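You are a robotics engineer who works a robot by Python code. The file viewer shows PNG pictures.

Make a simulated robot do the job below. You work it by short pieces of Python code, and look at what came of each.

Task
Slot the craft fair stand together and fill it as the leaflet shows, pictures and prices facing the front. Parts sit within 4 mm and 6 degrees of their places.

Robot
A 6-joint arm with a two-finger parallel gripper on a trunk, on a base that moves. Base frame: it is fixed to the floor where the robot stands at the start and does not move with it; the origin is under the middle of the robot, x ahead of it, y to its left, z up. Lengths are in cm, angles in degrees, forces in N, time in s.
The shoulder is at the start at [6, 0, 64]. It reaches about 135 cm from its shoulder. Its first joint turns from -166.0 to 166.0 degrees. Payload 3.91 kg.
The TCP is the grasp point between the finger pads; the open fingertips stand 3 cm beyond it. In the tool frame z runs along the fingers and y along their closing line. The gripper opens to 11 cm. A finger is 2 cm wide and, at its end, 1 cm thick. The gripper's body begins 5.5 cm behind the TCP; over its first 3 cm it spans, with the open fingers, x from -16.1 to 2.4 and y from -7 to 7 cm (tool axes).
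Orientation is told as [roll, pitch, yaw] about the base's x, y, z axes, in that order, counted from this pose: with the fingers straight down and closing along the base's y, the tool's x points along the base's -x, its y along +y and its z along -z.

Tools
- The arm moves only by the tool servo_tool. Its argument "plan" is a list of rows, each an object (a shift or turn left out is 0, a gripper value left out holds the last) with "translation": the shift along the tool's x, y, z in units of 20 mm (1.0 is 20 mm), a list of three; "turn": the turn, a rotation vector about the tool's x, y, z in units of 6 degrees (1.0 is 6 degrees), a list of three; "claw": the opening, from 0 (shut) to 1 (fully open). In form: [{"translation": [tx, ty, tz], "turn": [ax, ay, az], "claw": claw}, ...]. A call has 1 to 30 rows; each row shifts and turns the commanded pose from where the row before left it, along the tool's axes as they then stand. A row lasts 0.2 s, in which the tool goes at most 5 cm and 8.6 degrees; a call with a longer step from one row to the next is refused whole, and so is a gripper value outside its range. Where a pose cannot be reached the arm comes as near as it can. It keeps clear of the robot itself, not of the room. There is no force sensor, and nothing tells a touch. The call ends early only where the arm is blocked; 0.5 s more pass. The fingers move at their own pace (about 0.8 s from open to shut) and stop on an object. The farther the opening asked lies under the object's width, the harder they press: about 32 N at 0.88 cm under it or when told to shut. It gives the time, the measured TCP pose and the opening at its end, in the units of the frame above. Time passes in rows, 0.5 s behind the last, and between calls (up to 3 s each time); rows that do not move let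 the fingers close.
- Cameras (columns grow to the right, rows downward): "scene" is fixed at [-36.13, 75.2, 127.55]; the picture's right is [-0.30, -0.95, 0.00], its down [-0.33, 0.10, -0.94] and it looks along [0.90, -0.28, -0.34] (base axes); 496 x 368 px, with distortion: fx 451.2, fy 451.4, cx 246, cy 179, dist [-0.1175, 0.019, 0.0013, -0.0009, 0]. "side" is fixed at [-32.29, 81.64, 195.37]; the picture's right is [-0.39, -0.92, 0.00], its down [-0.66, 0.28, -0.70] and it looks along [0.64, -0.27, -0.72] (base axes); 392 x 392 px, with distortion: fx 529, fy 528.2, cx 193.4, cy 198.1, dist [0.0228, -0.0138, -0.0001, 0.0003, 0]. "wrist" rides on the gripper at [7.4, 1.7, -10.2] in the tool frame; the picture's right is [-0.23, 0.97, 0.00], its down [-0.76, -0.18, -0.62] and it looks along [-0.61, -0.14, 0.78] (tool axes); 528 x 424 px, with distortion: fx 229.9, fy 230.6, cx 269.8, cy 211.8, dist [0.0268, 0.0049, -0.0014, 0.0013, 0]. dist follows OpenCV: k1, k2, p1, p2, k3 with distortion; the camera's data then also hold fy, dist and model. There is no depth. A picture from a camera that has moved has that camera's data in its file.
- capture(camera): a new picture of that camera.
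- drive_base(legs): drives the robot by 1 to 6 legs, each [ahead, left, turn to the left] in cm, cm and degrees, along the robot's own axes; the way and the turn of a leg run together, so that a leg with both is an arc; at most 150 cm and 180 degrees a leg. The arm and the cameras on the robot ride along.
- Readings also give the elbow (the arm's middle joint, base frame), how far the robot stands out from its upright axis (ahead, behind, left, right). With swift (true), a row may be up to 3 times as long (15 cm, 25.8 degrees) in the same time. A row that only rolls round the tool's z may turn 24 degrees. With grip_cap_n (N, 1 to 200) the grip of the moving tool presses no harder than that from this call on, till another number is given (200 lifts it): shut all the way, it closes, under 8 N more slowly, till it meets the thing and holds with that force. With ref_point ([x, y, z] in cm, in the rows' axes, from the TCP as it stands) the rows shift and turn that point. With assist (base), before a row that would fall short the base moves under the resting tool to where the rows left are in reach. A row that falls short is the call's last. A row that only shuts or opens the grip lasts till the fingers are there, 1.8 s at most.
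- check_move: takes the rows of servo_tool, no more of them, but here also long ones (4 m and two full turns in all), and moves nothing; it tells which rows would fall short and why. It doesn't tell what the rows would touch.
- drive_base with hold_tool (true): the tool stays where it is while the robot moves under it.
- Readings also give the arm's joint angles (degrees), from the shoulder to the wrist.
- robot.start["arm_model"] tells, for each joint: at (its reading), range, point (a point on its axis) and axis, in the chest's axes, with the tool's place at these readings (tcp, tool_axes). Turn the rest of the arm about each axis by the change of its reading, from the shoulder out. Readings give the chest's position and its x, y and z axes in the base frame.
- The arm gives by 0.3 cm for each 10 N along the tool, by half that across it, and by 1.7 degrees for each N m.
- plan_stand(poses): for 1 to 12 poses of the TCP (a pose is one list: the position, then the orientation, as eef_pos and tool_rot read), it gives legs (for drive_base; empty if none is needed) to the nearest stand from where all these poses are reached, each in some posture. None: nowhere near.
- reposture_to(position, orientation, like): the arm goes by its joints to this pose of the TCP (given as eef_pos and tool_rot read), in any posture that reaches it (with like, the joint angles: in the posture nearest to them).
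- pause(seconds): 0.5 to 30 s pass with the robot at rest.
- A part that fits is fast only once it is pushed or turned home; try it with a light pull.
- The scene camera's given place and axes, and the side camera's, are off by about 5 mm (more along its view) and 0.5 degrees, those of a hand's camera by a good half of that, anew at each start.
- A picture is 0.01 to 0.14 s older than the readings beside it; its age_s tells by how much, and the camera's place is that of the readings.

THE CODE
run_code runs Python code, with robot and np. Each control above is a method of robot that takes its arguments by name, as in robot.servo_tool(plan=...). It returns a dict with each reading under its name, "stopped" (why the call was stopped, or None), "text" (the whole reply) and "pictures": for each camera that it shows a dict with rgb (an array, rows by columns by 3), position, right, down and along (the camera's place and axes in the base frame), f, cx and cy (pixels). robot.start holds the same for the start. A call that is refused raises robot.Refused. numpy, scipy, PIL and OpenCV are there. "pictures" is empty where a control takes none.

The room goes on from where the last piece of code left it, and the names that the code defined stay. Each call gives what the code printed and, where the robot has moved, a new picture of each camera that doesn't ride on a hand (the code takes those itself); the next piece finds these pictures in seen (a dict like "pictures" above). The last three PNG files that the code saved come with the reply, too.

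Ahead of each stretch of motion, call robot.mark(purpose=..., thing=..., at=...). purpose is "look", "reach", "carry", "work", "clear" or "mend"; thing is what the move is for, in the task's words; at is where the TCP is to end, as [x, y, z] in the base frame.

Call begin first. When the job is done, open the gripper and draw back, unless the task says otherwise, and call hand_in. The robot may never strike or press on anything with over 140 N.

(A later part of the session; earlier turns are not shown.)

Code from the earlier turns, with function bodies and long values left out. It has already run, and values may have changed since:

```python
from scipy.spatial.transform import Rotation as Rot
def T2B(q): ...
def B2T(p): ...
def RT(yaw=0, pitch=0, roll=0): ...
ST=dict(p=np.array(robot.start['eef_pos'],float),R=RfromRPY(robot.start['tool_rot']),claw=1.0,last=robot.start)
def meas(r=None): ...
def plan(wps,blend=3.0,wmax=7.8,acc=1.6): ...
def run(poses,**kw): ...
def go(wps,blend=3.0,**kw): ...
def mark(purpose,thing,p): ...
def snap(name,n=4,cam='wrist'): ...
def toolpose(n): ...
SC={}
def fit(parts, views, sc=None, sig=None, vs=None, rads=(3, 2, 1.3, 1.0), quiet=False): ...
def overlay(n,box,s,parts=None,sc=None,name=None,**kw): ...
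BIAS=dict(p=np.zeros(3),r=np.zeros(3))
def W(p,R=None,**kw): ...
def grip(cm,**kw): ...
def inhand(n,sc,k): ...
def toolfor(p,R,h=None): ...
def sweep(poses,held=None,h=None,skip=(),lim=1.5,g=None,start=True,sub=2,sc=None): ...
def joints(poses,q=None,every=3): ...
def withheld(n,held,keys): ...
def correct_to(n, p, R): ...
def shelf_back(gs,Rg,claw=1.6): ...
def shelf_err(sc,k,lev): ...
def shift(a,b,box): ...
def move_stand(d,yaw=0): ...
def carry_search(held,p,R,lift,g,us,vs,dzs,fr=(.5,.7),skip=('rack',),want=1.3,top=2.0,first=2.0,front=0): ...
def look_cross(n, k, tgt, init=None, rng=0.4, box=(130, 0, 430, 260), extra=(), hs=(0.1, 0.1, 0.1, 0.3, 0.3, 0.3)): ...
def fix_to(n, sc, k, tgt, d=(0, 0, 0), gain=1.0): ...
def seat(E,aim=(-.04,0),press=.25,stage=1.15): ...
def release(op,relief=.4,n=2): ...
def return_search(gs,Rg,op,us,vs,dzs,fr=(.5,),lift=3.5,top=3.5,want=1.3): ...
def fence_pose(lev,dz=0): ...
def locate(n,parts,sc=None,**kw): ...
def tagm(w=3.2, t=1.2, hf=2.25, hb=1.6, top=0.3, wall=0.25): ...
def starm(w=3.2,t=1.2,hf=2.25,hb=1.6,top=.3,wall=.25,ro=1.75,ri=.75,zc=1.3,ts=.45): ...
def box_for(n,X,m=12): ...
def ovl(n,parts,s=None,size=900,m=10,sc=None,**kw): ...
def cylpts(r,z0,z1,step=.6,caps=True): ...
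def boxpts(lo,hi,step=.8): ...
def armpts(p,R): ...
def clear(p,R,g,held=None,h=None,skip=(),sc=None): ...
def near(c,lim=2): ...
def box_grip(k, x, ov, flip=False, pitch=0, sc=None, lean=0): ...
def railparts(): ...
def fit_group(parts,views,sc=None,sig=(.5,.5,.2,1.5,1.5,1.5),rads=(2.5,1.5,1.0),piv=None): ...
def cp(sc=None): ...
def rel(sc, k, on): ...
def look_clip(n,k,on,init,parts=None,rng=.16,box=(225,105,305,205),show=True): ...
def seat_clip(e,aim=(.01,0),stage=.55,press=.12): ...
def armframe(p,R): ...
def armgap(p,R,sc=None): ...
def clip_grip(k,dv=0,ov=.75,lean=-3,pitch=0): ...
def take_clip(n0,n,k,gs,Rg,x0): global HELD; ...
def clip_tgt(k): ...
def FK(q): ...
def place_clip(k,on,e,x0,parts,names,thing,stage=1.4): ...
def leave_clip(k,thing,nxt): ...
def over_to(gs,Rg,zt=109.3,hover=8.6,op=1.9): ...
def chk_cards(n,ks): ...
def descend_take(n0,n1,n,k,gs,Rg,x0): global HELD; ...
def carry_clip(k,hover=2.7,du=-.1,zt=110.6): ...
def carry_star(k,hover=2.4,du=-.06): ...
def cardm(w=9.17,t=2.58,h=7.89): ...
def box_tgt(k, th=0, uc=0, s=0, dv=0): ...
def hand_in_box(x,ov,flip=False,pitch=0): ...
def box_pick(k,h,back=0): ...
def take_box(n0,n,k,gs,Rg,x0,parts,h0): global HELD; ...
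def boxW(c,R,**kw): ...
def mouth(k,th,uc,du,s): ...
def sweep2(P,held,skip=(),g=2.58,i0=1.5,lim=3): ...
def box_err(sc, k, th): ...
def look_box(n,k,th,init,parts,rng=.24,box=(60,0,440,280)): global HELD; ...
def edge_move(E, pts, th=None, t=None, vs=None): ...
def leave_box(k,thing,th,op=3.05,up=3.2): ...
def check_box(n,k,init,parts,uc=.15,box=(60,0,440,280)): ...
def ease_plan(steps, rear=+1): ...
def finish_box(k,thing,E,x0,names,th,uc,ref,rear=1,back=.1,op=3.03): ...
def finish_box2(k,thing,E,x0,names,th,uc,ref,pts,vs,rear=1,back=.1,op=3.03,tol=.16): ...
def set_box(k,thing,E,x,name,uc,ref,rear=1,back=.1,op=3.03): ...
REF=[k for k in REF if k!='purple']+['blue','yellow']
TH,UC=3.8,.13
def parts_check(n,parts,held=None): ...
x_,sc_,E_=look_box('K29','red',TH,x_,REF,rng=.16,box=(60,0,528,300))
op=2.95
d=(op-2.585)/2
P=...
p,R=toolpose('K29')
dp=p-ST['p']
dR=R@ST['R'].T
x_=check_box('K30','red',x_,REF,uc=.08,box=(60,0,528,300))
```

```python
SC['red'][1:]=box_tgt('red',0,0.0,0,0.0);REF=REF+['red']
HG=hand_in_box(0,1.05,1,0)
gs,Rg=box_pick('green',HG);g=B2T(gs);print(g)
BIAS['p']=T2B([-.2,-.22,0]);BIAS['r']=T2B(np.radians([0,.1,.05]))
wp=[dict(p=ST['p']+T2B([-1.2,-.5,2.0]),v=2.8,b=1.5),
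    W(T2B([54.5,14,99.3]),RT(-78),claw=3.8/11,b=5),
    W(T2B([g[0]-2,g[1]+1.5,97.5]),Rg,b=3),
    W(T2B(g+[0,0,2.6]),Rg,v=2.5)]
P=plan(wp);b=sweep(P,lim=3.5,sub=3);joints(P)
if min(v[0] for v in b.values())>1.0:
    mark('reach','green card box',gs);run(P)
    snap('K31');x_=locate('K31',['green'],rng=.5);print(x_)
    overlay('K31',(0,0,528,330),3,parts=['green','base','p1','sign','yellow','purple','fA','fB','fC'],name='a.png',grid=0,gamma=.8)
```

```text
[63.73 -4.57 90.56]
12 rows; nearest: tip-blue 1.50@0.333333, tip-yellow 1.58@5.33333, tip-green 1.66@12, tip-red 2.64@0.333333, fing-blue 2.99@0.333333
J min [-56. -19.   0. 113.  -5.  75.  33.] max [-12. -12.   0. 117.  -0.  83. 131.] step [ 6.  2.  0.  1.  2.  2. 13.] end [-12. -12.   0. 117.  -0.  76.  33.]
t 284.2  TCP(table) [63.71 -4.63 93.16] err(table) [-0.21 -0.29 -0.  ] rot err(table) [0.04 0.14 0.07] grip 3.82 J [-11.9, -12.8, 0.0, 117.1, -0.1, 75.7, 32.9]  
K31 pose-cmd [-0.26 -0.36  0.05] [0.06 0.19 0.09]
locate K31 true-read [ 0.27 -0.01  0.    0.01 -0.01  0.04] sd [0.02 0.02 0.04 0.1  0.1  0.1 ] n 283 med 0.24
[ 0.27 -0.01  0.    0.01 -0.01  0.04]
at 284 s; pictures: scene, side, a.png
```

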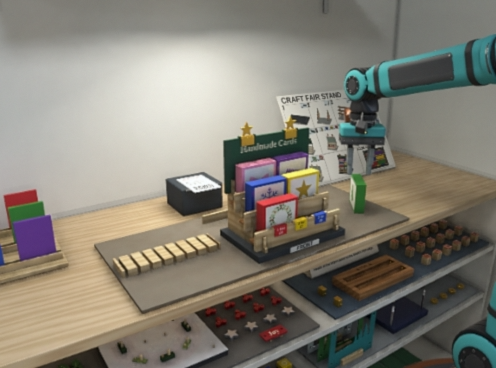

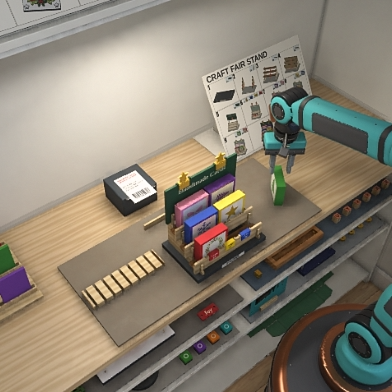

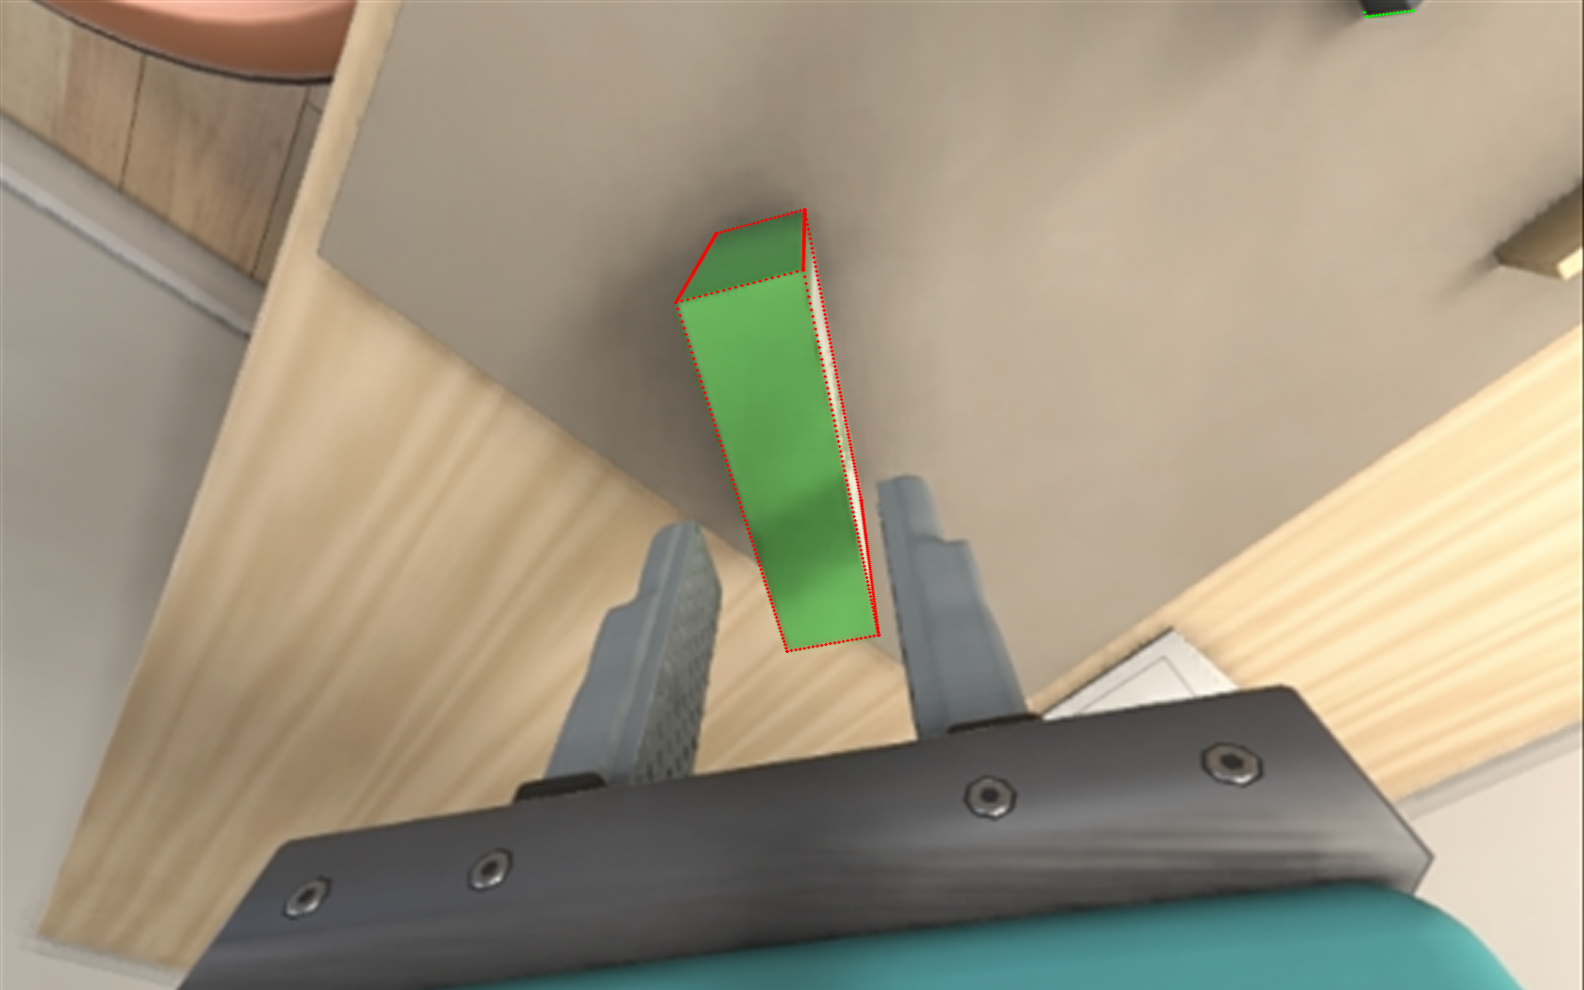

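```python
p,R=correct_to('K31',gs+.05*Rg[:,1],Rg);z0=meas()[0][2];want=ST['p'][2]-p[2]
go([dict(p=p,R=R,v=1.4)]);got=z0-meas()[0][2];print('went %.2f of %.2f'%(got,want))
if got>want-.45:
    grip(1.9);snap('K32');HELD=(HG[0]*[1,0,1]+[0,-.02,0],HG[1]);keys=[q for q in SC if q!='green'];sc=withheld('K32','green',keys)
    fit(['green'],['K32'],sc=sc,sig={'green':[.2,.05,.15,.3,.5,.3]},rads=(2.5,1.5,1));HELD=inhand('K32',sc,'green')
    overlay('K32',(60,0,440,280),4,parts=['green'],sc=sc,name='a.png',grid=0,gamma=.8)
    HELD=(HELD[0],HG[1]);SC['green'][1:]=box_tgt('green')
    TH,UC=3.8,.10
    for s in (0,1.5,2.8,4.2):
        c,R=mouth('green',TH,UC,s*np.sin(np.radians(TH)),s);pt,Rt=toolfor(c,R);print(s,B2T(pt),near(clear(pt,Rt,2.58,'green'),1.3))
    for s in (4.3,5.3,6.3,7.3,8.3):
        c,R=mouth('green',TH,UC,.05,s);pt,Rt=toolfor(c,R);print(s,B2T(pt),near(clear(pt,Rt,2.58,'green'),1.5))
```

```text
t 285.1  TCP(table) [63.51 -4.49 90.68] err(table) [-0.24 -0.33  0.17] rot err(table) [0.02 0.28 0.14] grip 3.82 J [-12.2, -12.5, 0.0, 119.5, -0.2, 72.9, 33.3]  
went 2.48 of 2.65
t 286.3  TCP(table) [63.4  -4.39 90.7 ] err(table) [-0.35 -0.23  0.19] rot err(table) [0.04 0.14 0.04] grip 2.54 J [-12.3, -12.5, 0.0, 119.5, -0.2, 72.9, 33.4]  
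K32 pose-cmd [-0.29 -0.24  0.18] [0.04 0.17 0.06]
green [63.44 -4.46 80.74] [  0.34   0.07 143.14] d [-0.01  0.02 -0.12  0.23 -0.01 -0.08] sd [0.02 0.03 0.03 0.19 0.15 0.17] {'K32': (197, 0.22)}
in hand green [-0.01 -0.04  9.96] [  0.23  -0.01 179.92]
0 [56.03 18.12 94.17] part-sh3 -0.02, part-tY 0.04, part-p1 0.32, part-fC 0.33, part-fB 0.40, part-red 0.45, fing-yellow 0.68, tip-yellow 0.91, part-sh2 1.13, tip-fB 1.26, part-tB 1.29
1.5 [56.03 18.12 95.67] part-tY 0.14, part-tB 0.22, part-fB 0.31, part-p1 0.32, part-fC 0.44, part-red 0.45, fing-yellow 0.91, tip-yellow 0.91, part-sh2 1.04
2.8 [56.03 18.12 96.97] part-tB 0.22, part-tY 0.22, part-fB 0.31, part-p1 0.32, part-red 0.45, part-fC 0.50, tip-yellow 0.91, part-sh2 0.98
4.2 [56.03 18.12 98.36] part-fB 0.31, part-p1 0.32, part-red 0.45, tip-yellow 1.03
4.3 [55.79 18.12 98.46] part-p1 0.32, part-red 0.45, part-fB 0.54, tip-yellow 1.28, part-fC 1.42, part-tY 1.47, part-tB 1.48
5.3 [55.73 18.12 99.46] part-red 0.45, part-fB 0.61, part-p1 0.91
6.3 [ 55.66  18.12 100.46] part-red 0.45, part-fB 0.88
7.3 [ 55.6   18.12 101.46] part-red 0.45
8.3 [ 55.53  18.12 102.45] part-red 0.61
at 286 s; pictures: scene, side, a.png
```

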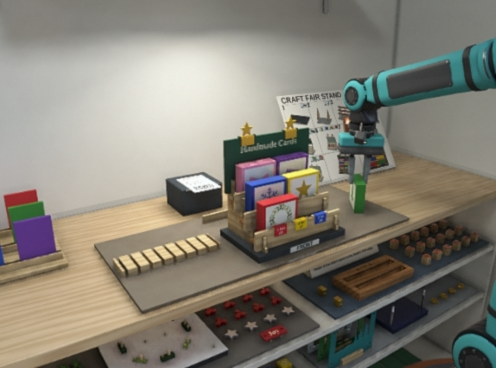

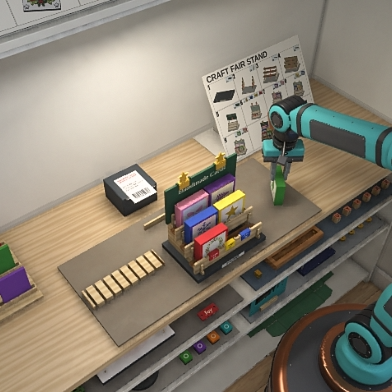

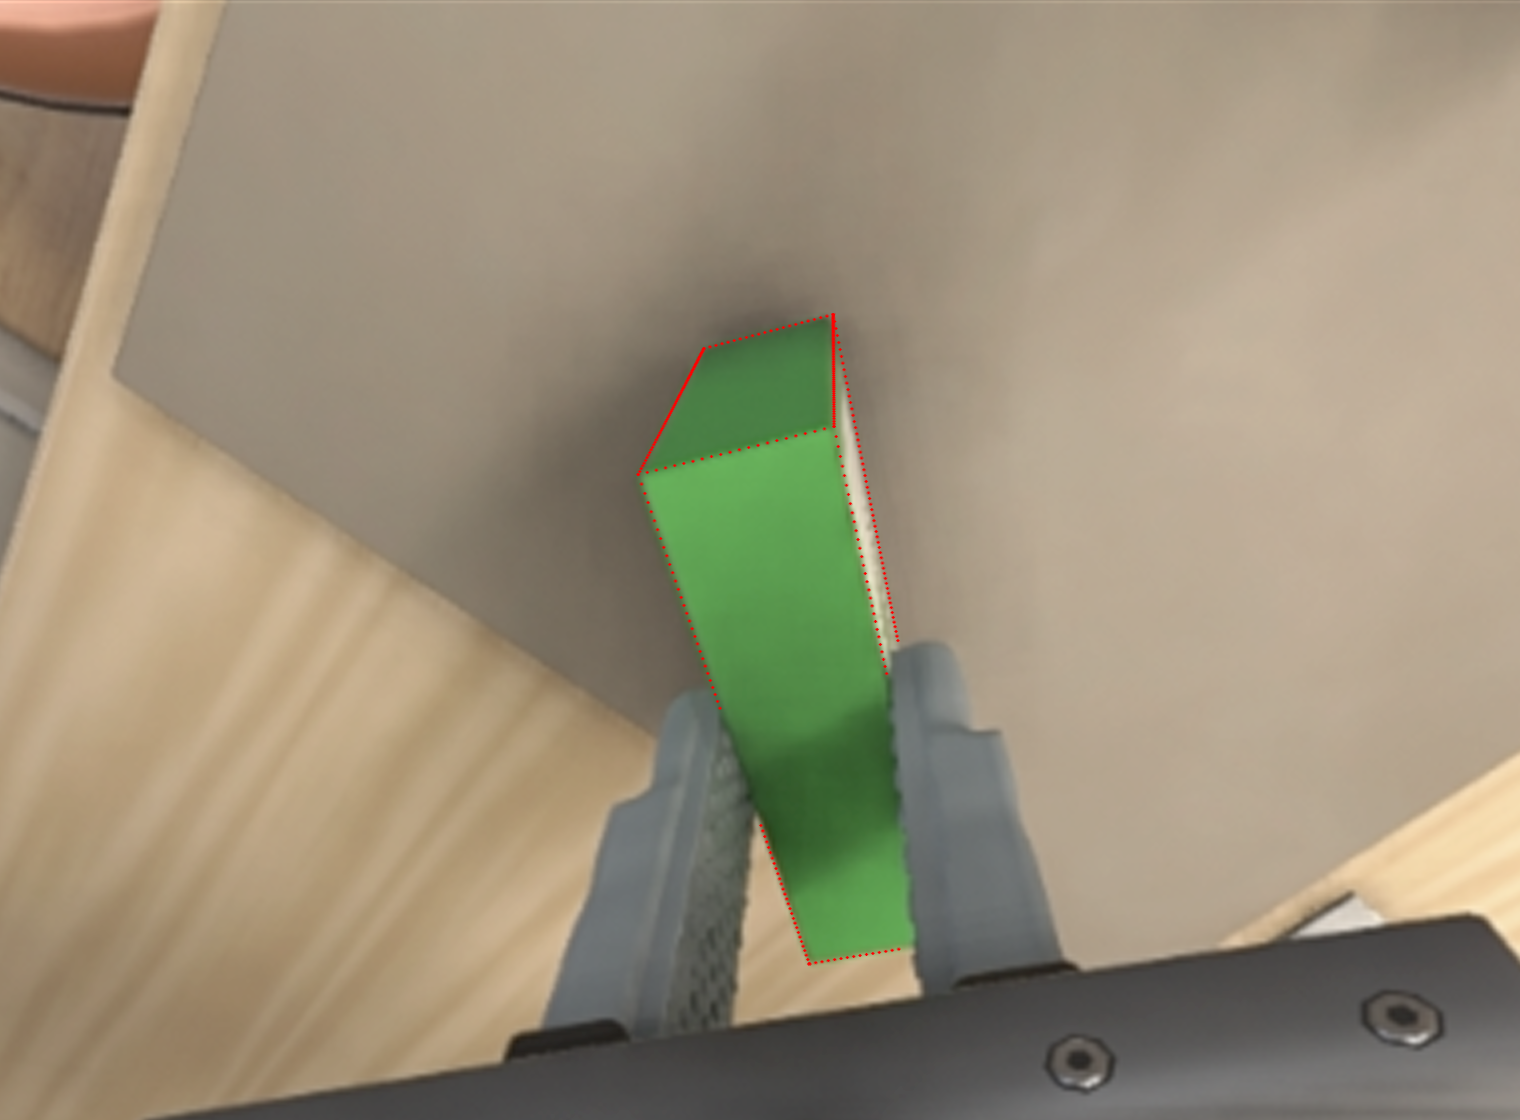

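```python
BIAS['p']=T2B([-.06,-.3,.02]);BIAS['r']=T2B(np.radians([0,.05,.15]))
c,R=mouth('green',TH,UC,.05,5.3);pt,Rt=toolfor(c,R);pm=B2T(pt)
wp=[dict(p=ST['p']+[0,0,3.5],v=2.6,b=2),
    W(T2B([59.5,-2.5,99.0]),RT(5)),
    W(T2B([54.8,6,102.0]),RT(52),b=4),
    W(T2B([54.2,16.6,102.4]),Rt,b=2),
    W(T2B(pm+[-.5,-.25,1.4]),Rt,v=1.8,b=.7),
    W(T2B(pm+[-.08,-.1,0]),Rt,v=1.0)]
P=plan(wp);b=sweep2(P,'green',lim=3.5);joints(P)
if min(v[0] for v in b.values())>.5:
    mark('carry','green card box',toolfor(*box_tgt('green'))[0]);run(P)
    x_,sc_,E_=look_box('K33','green',TH,np.array([.12,-.12,0,0,-.2,.1]),REF,rng=.32,box=(0,0,440,300));print(x_)
```

```text
20 rows; nearest: over-starR 0.42@9.66667, part-red 0.55@19, part-fB 0.67@19, part-p1 0.90@19, part-yellow 1.48@13, part-blue 1.91@19, tip-yellow 2.04@19, part-fC 2.39@19, part-tY 2.47@19, part-tB 2.48@19, part-sh2 2.79@19, over-sign 2.99@8
J min [-44. -21.   0. 113.  -2.  73. -61.] max [-12. -12.   0. 120.  -0.  86.  34.] step [3. 1. 0. 2. 0. 2. 7.] end [-44. -18.   0. 114.  -2.  80. -61.]
at 286 s; pictures: none, as the robot has not moved
```

```python
wp=[dict(p=ST['p']+[0,0,3.5],v=2.6,b=2),
    W(T2B([58.5,-3.5,98.5]),RT(5)),
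    W(T2B([53.6,2,101.5]),RT(55),b=3),
    W(T2B([53.2,10,102.4]),Rt,b=3),
    W(T2B([54.2,16.8,102.2]),Rt,b=2),
    W(T2B(pm+[-.5,-.25,1.4]),Rt,v=1.8,b=.7),
    W(T2B(pm+[-.08,-.1,0]),Rt,v=1.0)]
P=plan(wp);b=sweep2(P,'green',lim=3.5);joints(P)
if min(v[0] for v in b.values())>.5 and min([v[0] for k,v in b.items() if k[0] in('over','body','arm')]+[9])>2:
    mark('carry','green card box',toolfor(*box_tgt('green'))[0]);run(P)
    x_,sc_,E_=look_box('K33','green',TH,np.array([.12,-.12,0,0,-.2,.1]),REF,rng=.32,box=(0,0,440,300));print(x_)
```

```text
21 rows; nearest: part-red 0.55@20, part-fB 0.67@20, part-p1 0.90@20, part-yellow 1.76@20, over-starR 1.78@12.3333, part-blue 1.91@20, tip-yellow 2.04@20, part-fC 2.39@20, part-tY 2.47@20, part-tB 2.48@20, over-sign 2.73@8.33333, part-sh2 2.79@20
J min [-44. -23.   0. 113.  -2.  73. -67.] max [-12. -12.   0. 120.  -0.  87.  34.] step [5. 2. 0. 2. 0. 2. 8.] end [-44. -18.   0. 114.  -2.  80. -61.]
at 286 s; pictures: none, as the robot has not moved
```

```python
wp=[dict(p=ST['p']+[0,0,3.5],v=2.6,b=2),
    W(T2B([58.2,-3.8,98.5]),RT(8)),
    W(T2B([53.2,1,101.3]),RT(62),b=3),
    W(T2B([52.9,9,102.3]),Rt,b=3),
    W(T2B([54.2,16.8,102.2]),Rt,b=2),
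    W(T2B(pm+[-.5,-.25,1.4]),Rt,v=1.8,b=.7),
    W(T2B(pm+[-.08,-.1,0]),Rt,v=1.0)]
P=plan(wp);b=sweep2(P,'green',lim=3.5);joints(P)
if min(v[0] for v in b.values())>.5 and min([v[0] for k,v in b.items() if k[0] in('over','body','arm')]+[9])>1.7:
    mark('carry','green card box',toolfor(*box_tgt('green'))[0]);run(P)
    x_,sc_,E_=look_box('K33','green',TH,np.array([.12,-.12,0,0,-.2,.1]),REF,rng=.32,box=(0,0,440,300));print(x_)
```

```text
21 rows; nearest: part-red 0.55@20, part-fB 0.67@20, part-p1 0.90@20, part-yellow 1.76@20, part-blue 1.91@20, tip-yellow 2.04@20, part-fC 2.39@20, over-starR 2.39@12.3333, over-sign 2.45@8.66667, part-tY 2.47@20, part-tB 2.48@20, part-sh2 2.79@20
J min [-44. -24.   0. 113.  -2.  73. -68.] max [-12. -12.   0. 120.  -0.  86.  34.] step [6. 2. 0. 2. 0. 2. 8.] end [-44. -18.   0. 114.  -2.  80. -61.]
t 291.1  TCP(table) [55.52 17.99 99.39] err(table) [-0.19 -0.33 -0.05] rot err(table) [ 0.2   0.25 -0.19] grip 2.54 J [-44.2, -17.9, 0.0, 114.6, -1.7, 80.1, -60.8]  
K33 pose-cmd [-0.13 -0.27  0.03] [ 0.17  0.27 -0.2 ]
locate K33 true-read [ 0.13 -0.16 -0.05  0.01 -0.16  0.01] sd [0.02 0.01 0.02 0.05 0.09 0.05] n 1357 med 0.36
in hand green [ 0.01 -0.04  9.94] [  0.17  -0.27 179.98]
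front bottom edge (left,right) [-0.21 -0.21  5.26] [-0.27 -0.21  5.27] lean 3.9
part-fB 0.62, part-red 0.66, part-p1 0.87
[ 0.13 -0.16 -0.05  0.01 -0.16  0.01]
at 291 s; pictures: scene, side, a.png, b.png
```

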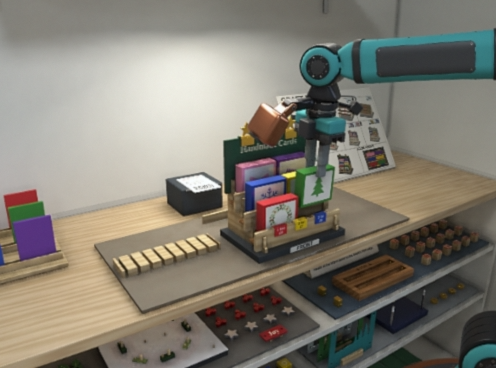

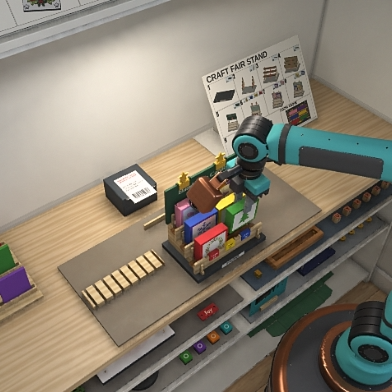

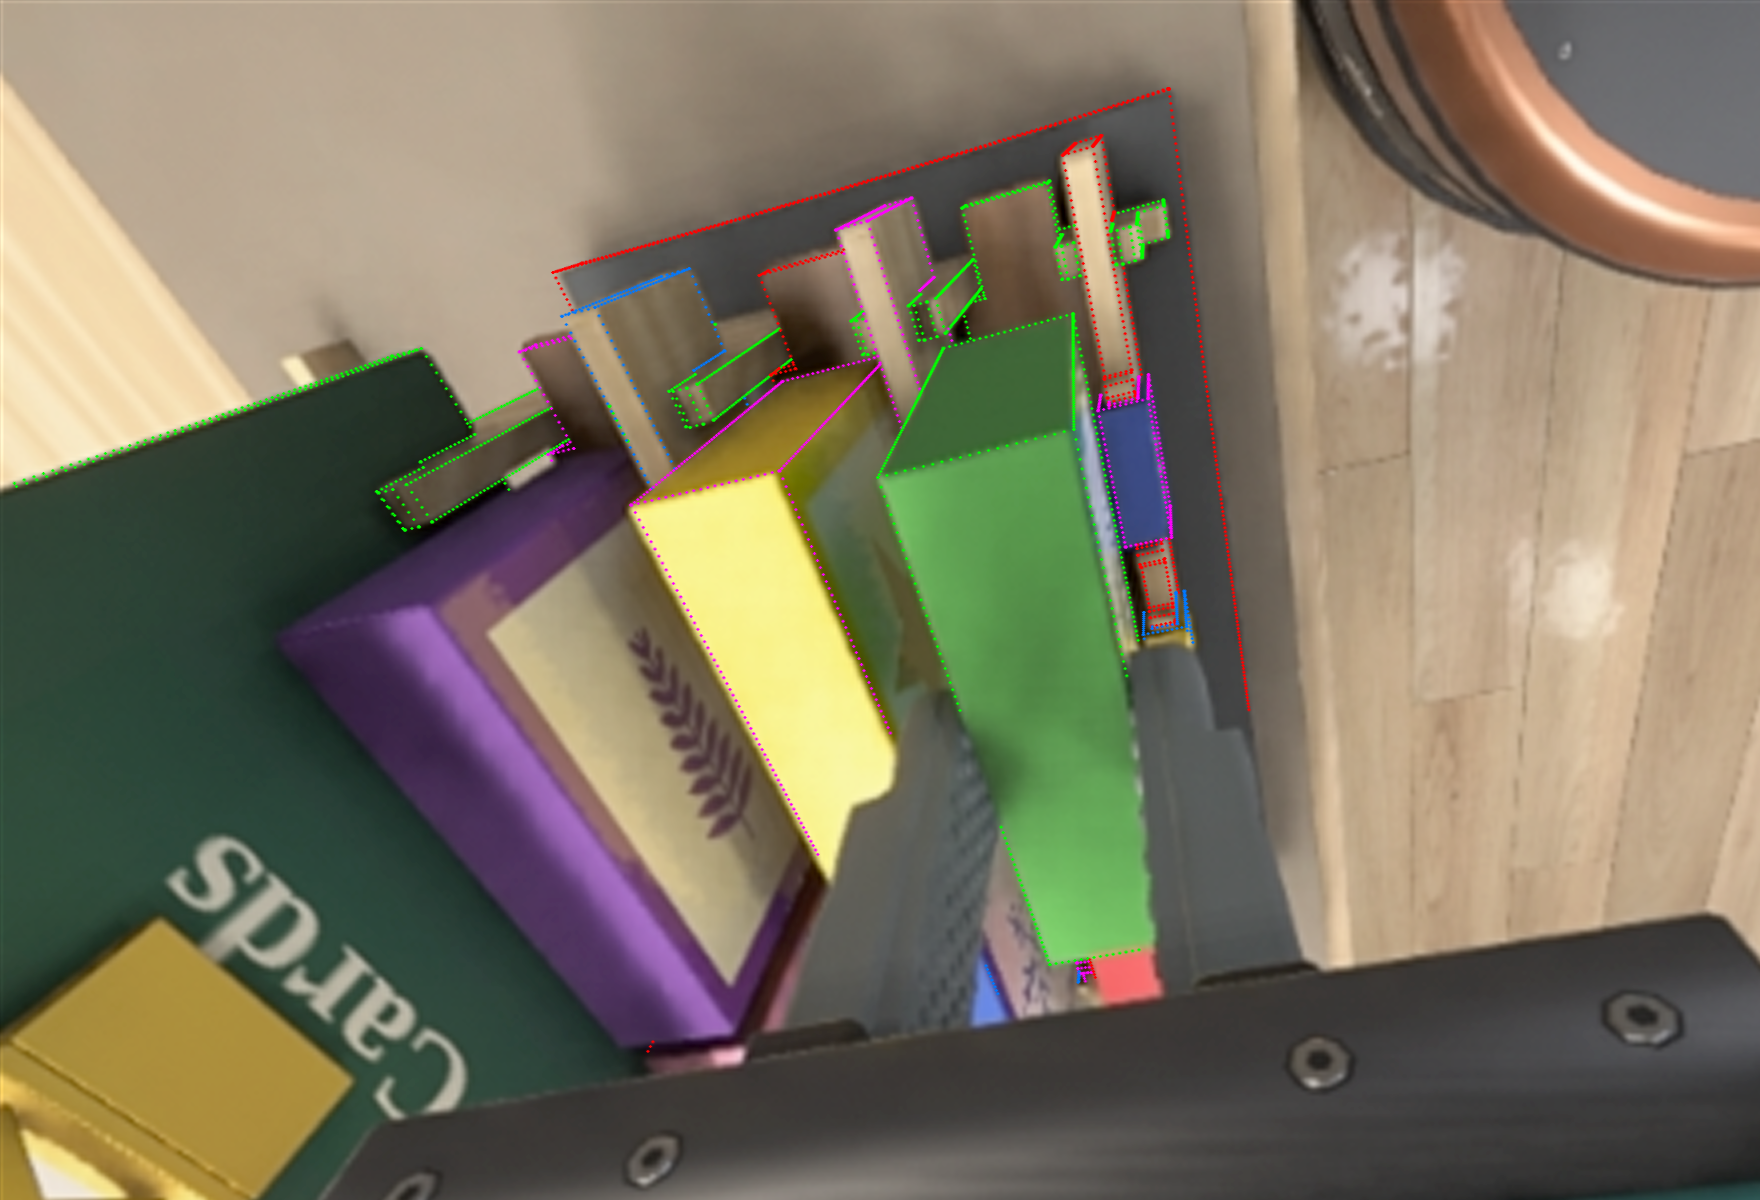

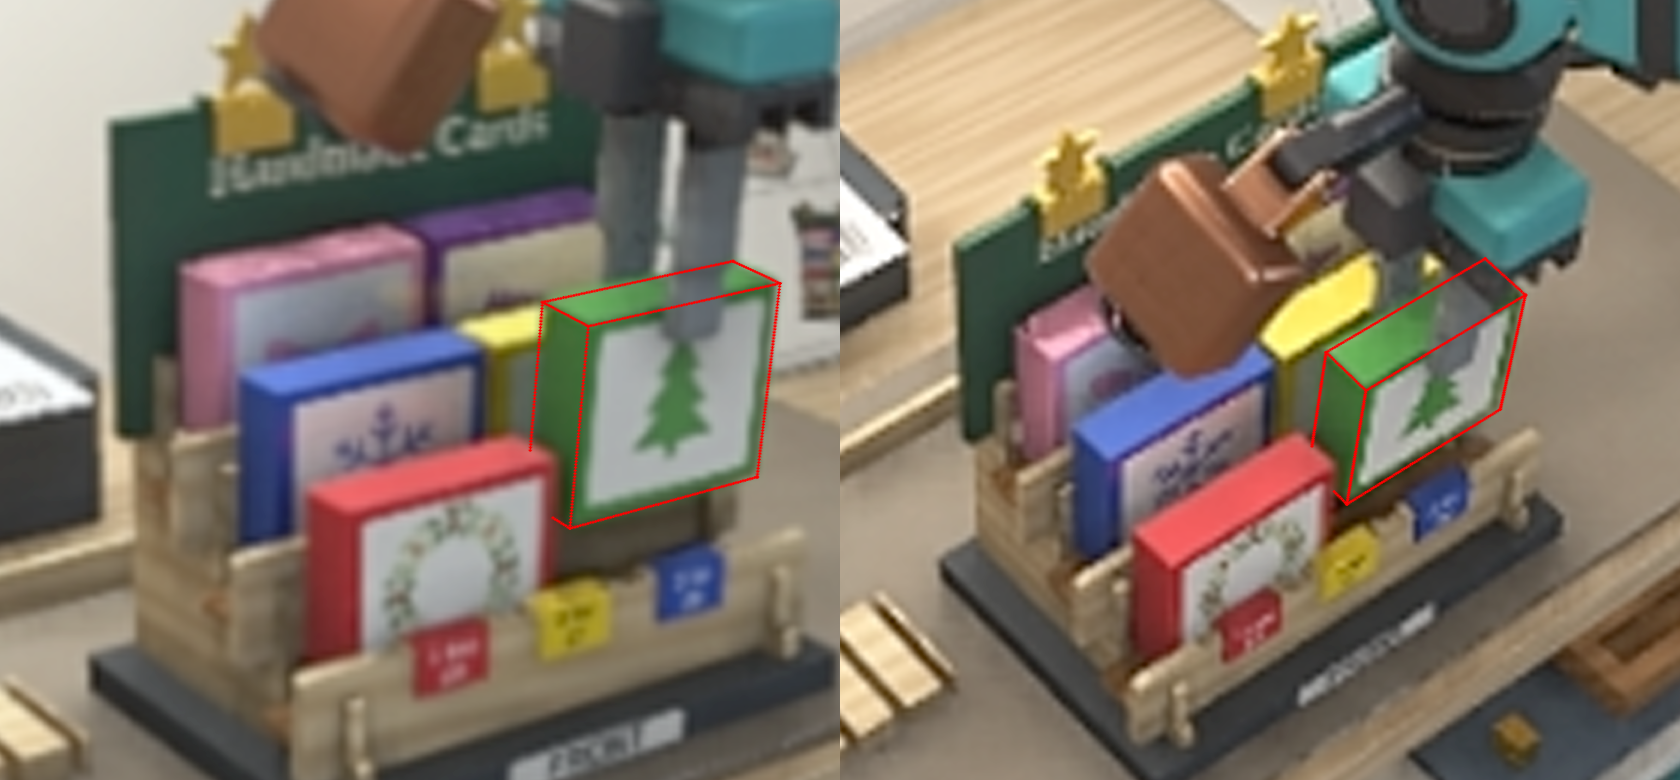

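```python
e=E_.mean(0);p0=ST['p'].copy();Rn=Rot.from_euler('z',.3,degrees=True).as_matrix()@ST['R']
z0=meas()[0][2]
go([dict(p=p0+T2B(np.array(q)-e),R=Rn,v=v_,b=.2) for q,v_ in [((UC-.02,.04,4.7),.5),((UC+.04,.04,3.4),.7),((UC+.04,.04,1.4),.7),((UC+.04,.04,.35),.45)]])
print('asked %.2f got %.2f'%(e[2]-.35,z0-meas()[0][2]))
x_,sc_,E_=look_box('K34','green',TH,x_,REF,rng=.16,box=(0,0,440,300))
for n in ('K33','K34'):
    sc=withheld(n,'green',[q for q in SC if q!='green'])
    for k in ('purple','yellow'):
        sc[k]=list(sc[k]);fit([k],[n],sc=sc,sig={k:[.15,.15,.03,.3,.2,1.]},rads=(3,2,1.5,1),quiet=True);E,t=box_err(sc,k,0);print(n,k,E[:,0],E[0,1].round(2),round(t,2))
```

```text
t 293.3  TCP(table) [55.85 18.3  94.64] err(table) [-0.24 -0.26  0.12] rot err(table) [0.1  0.35 0.01] grip 2.54 J [-44.3, -17.0, 0.0, 118.9, -1.7, 74.8, -61.1]  
asked 4.92 got 4.75
K34 pose-cmd [-0.19 -0.25  0.13] [ 0.1   0.35 -0.  ]
locate K34 true-read [ 0.27 -0.15 -0.08  0.07  0.01 -0.04] sd [0.01 0.01 0.02 0.05 0.09 0.04] n 1150 med 0.34
in hand green [ 0.02 -0.05  9.93] [  0.21  -0.33 179.95]
front bottom edge (left,right) [0.18 0.04 0.42] [0.19 0.04 0.45] lean 3.7
part-tY 0.15, part-fB 0.28, part-p1 0.36, part-red 0.38, part-sh3 0.40, part-fC 0.45, fing-yellow 0.54, tip-yellow 0.79, part-sh2 1.01, part-tB 1.07
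K33 purple [0.28 0.34] -0.02 -0.14
K33 yellow [0.15 0.14] 0.02 -0.09
K34 purple [0.28 0.33] -0.03 -0.21
K34 yellow [0.13 0.16] 0.0 -0.19
at 293 s; pictures: scene, side, a.png, b.png
```

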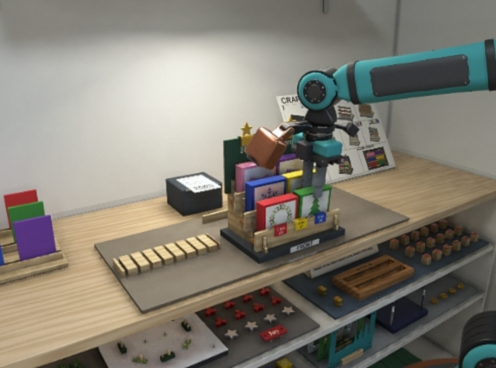

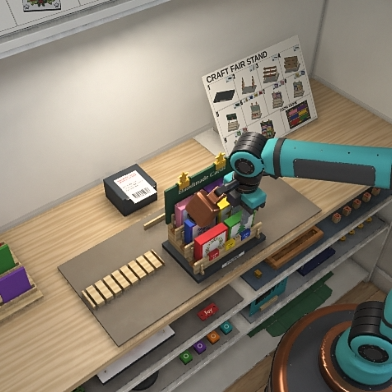

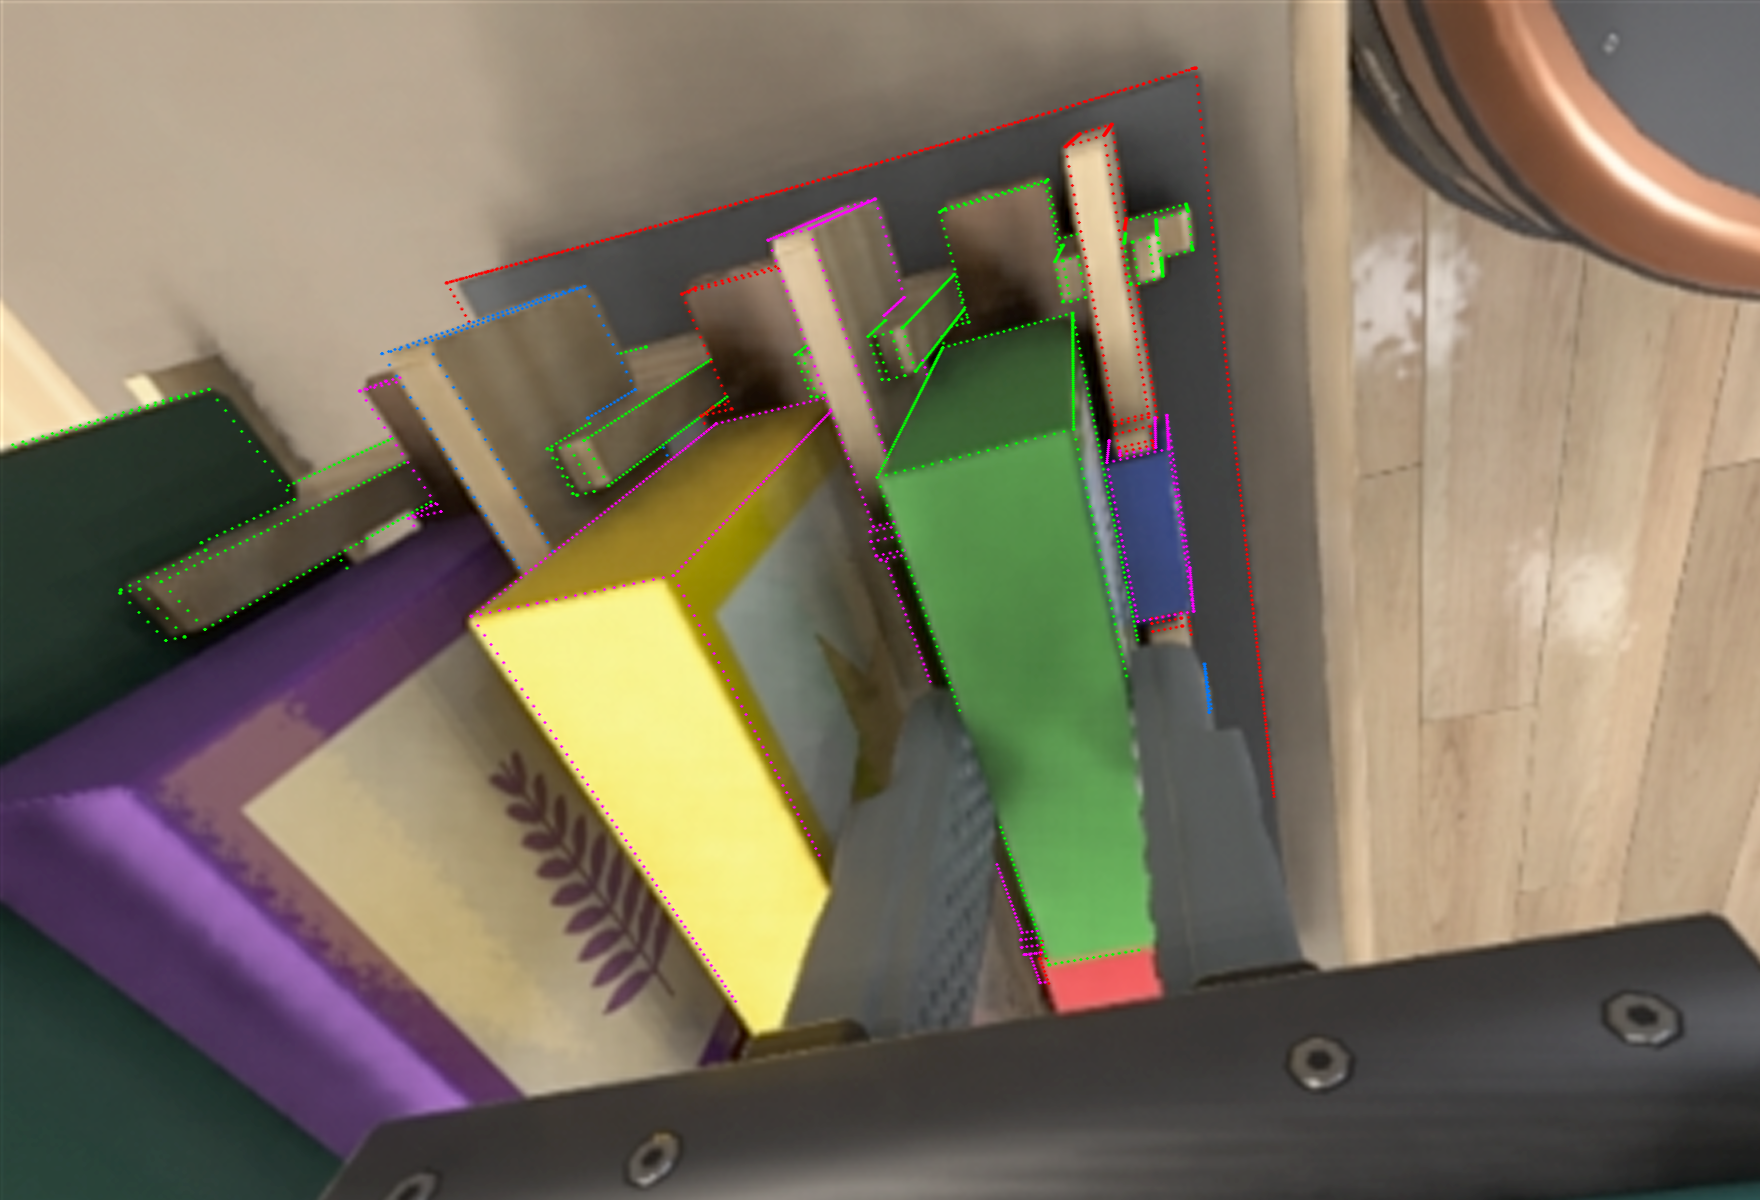

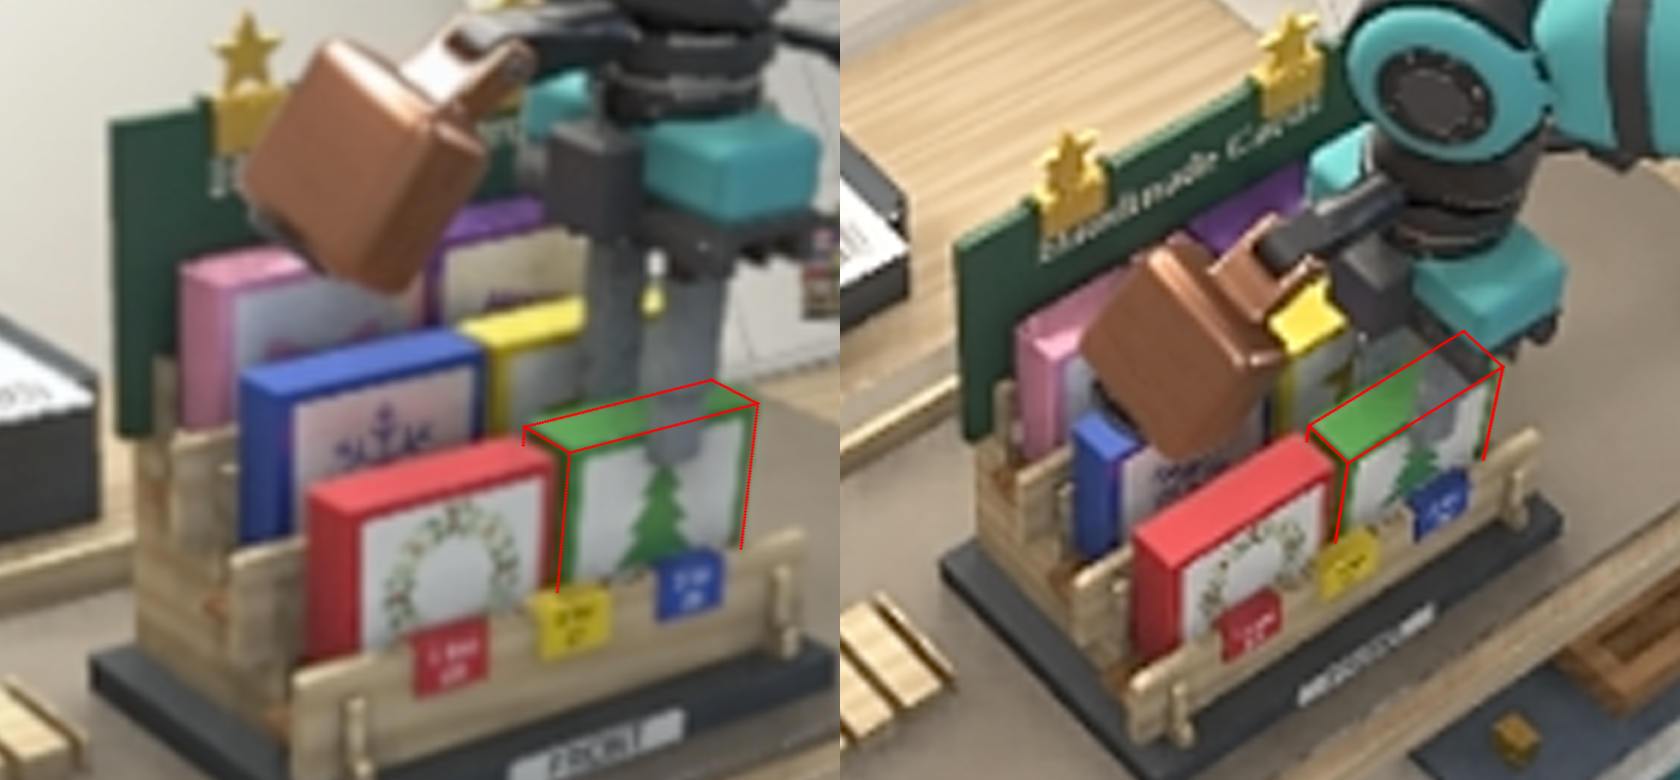

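```python
edge_move(E_,[(.08,.02,.3),(.08,.02,.06)],vs=[.22,.22])
x_,sc_,E_=look_box('K35','green',TH,x_,REF,rng=.16,box=(0,0,440,300))
p,R=toolpose('K35');dp=p-ST['p'];dR=R@ST['R'].T
op=2.92;d=(op-2.585)/2
P=ease_plan([(d,.03,0,op),(d,.03,0,op),(d+.04,.2,1.2,op),(d+.1,.42,2.4,op),(d+.15,.7,3.5,op),(d+.15,1.2,3.5,op),(d+.03,2.1,3.5,op),(d-.2,3.3,3.5,op)],-1)
for q in P: print(near(clear(q[0]+dp,dR@q[1],op,None,skip=('green',)),1.0))
```

```text
t 294.3  TCP(table) [55.89 18.45 94.35] err(table) [-0.1 -0.1  0.2] rot err(table) [0.1  0.35 0.01] grip 2.54 J [-44.4, -17.1, 0.0, 119.4, -1.7, 74.4, -60.9]  
asked 0.37 got 0.29
K35 pose-cmd [-0.13 -0.05  0.22] [0.12 0.34 0.  ]
locate K35 true-read [ 0.18 -0.27 -0.22  0.04 -0.05 -0.05] sd [0.01 0.01 0.02 0.05 0.09 0.04] n 1177 med 0.36
in hand green [ 0.02 -0.05  9.91] [  0.28  -0.28 179.92]
front bottom edge (left,right) [0.08 0.11 0.02] [0.08 0.11 0.04] lean 3.8
part-sh3 0.00, part-tY 0.01, part-fC 0.31, part-red 0.33, part-fB 0.42, part-p1 0.43, fing-yellow 0.66, tip-yellow 0.91, part-sh2 1.15
fing-yellow 0.49, tip-yellow 0.74
fing-yellow 0.49, tip-yellow 0.74
fing-yellow 0.51, tip-yellow 0.70
fing-yellow 0.51, tip-yellow 0.64
fing-yellow 0.52, tip-yellow 0.59
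tip-yellow 0.59, fing-yellow 0.63
tip-yellow 0.71
tip-yellow 0.94
at 294 s; pictures: scene, side, a.png, b.png
```

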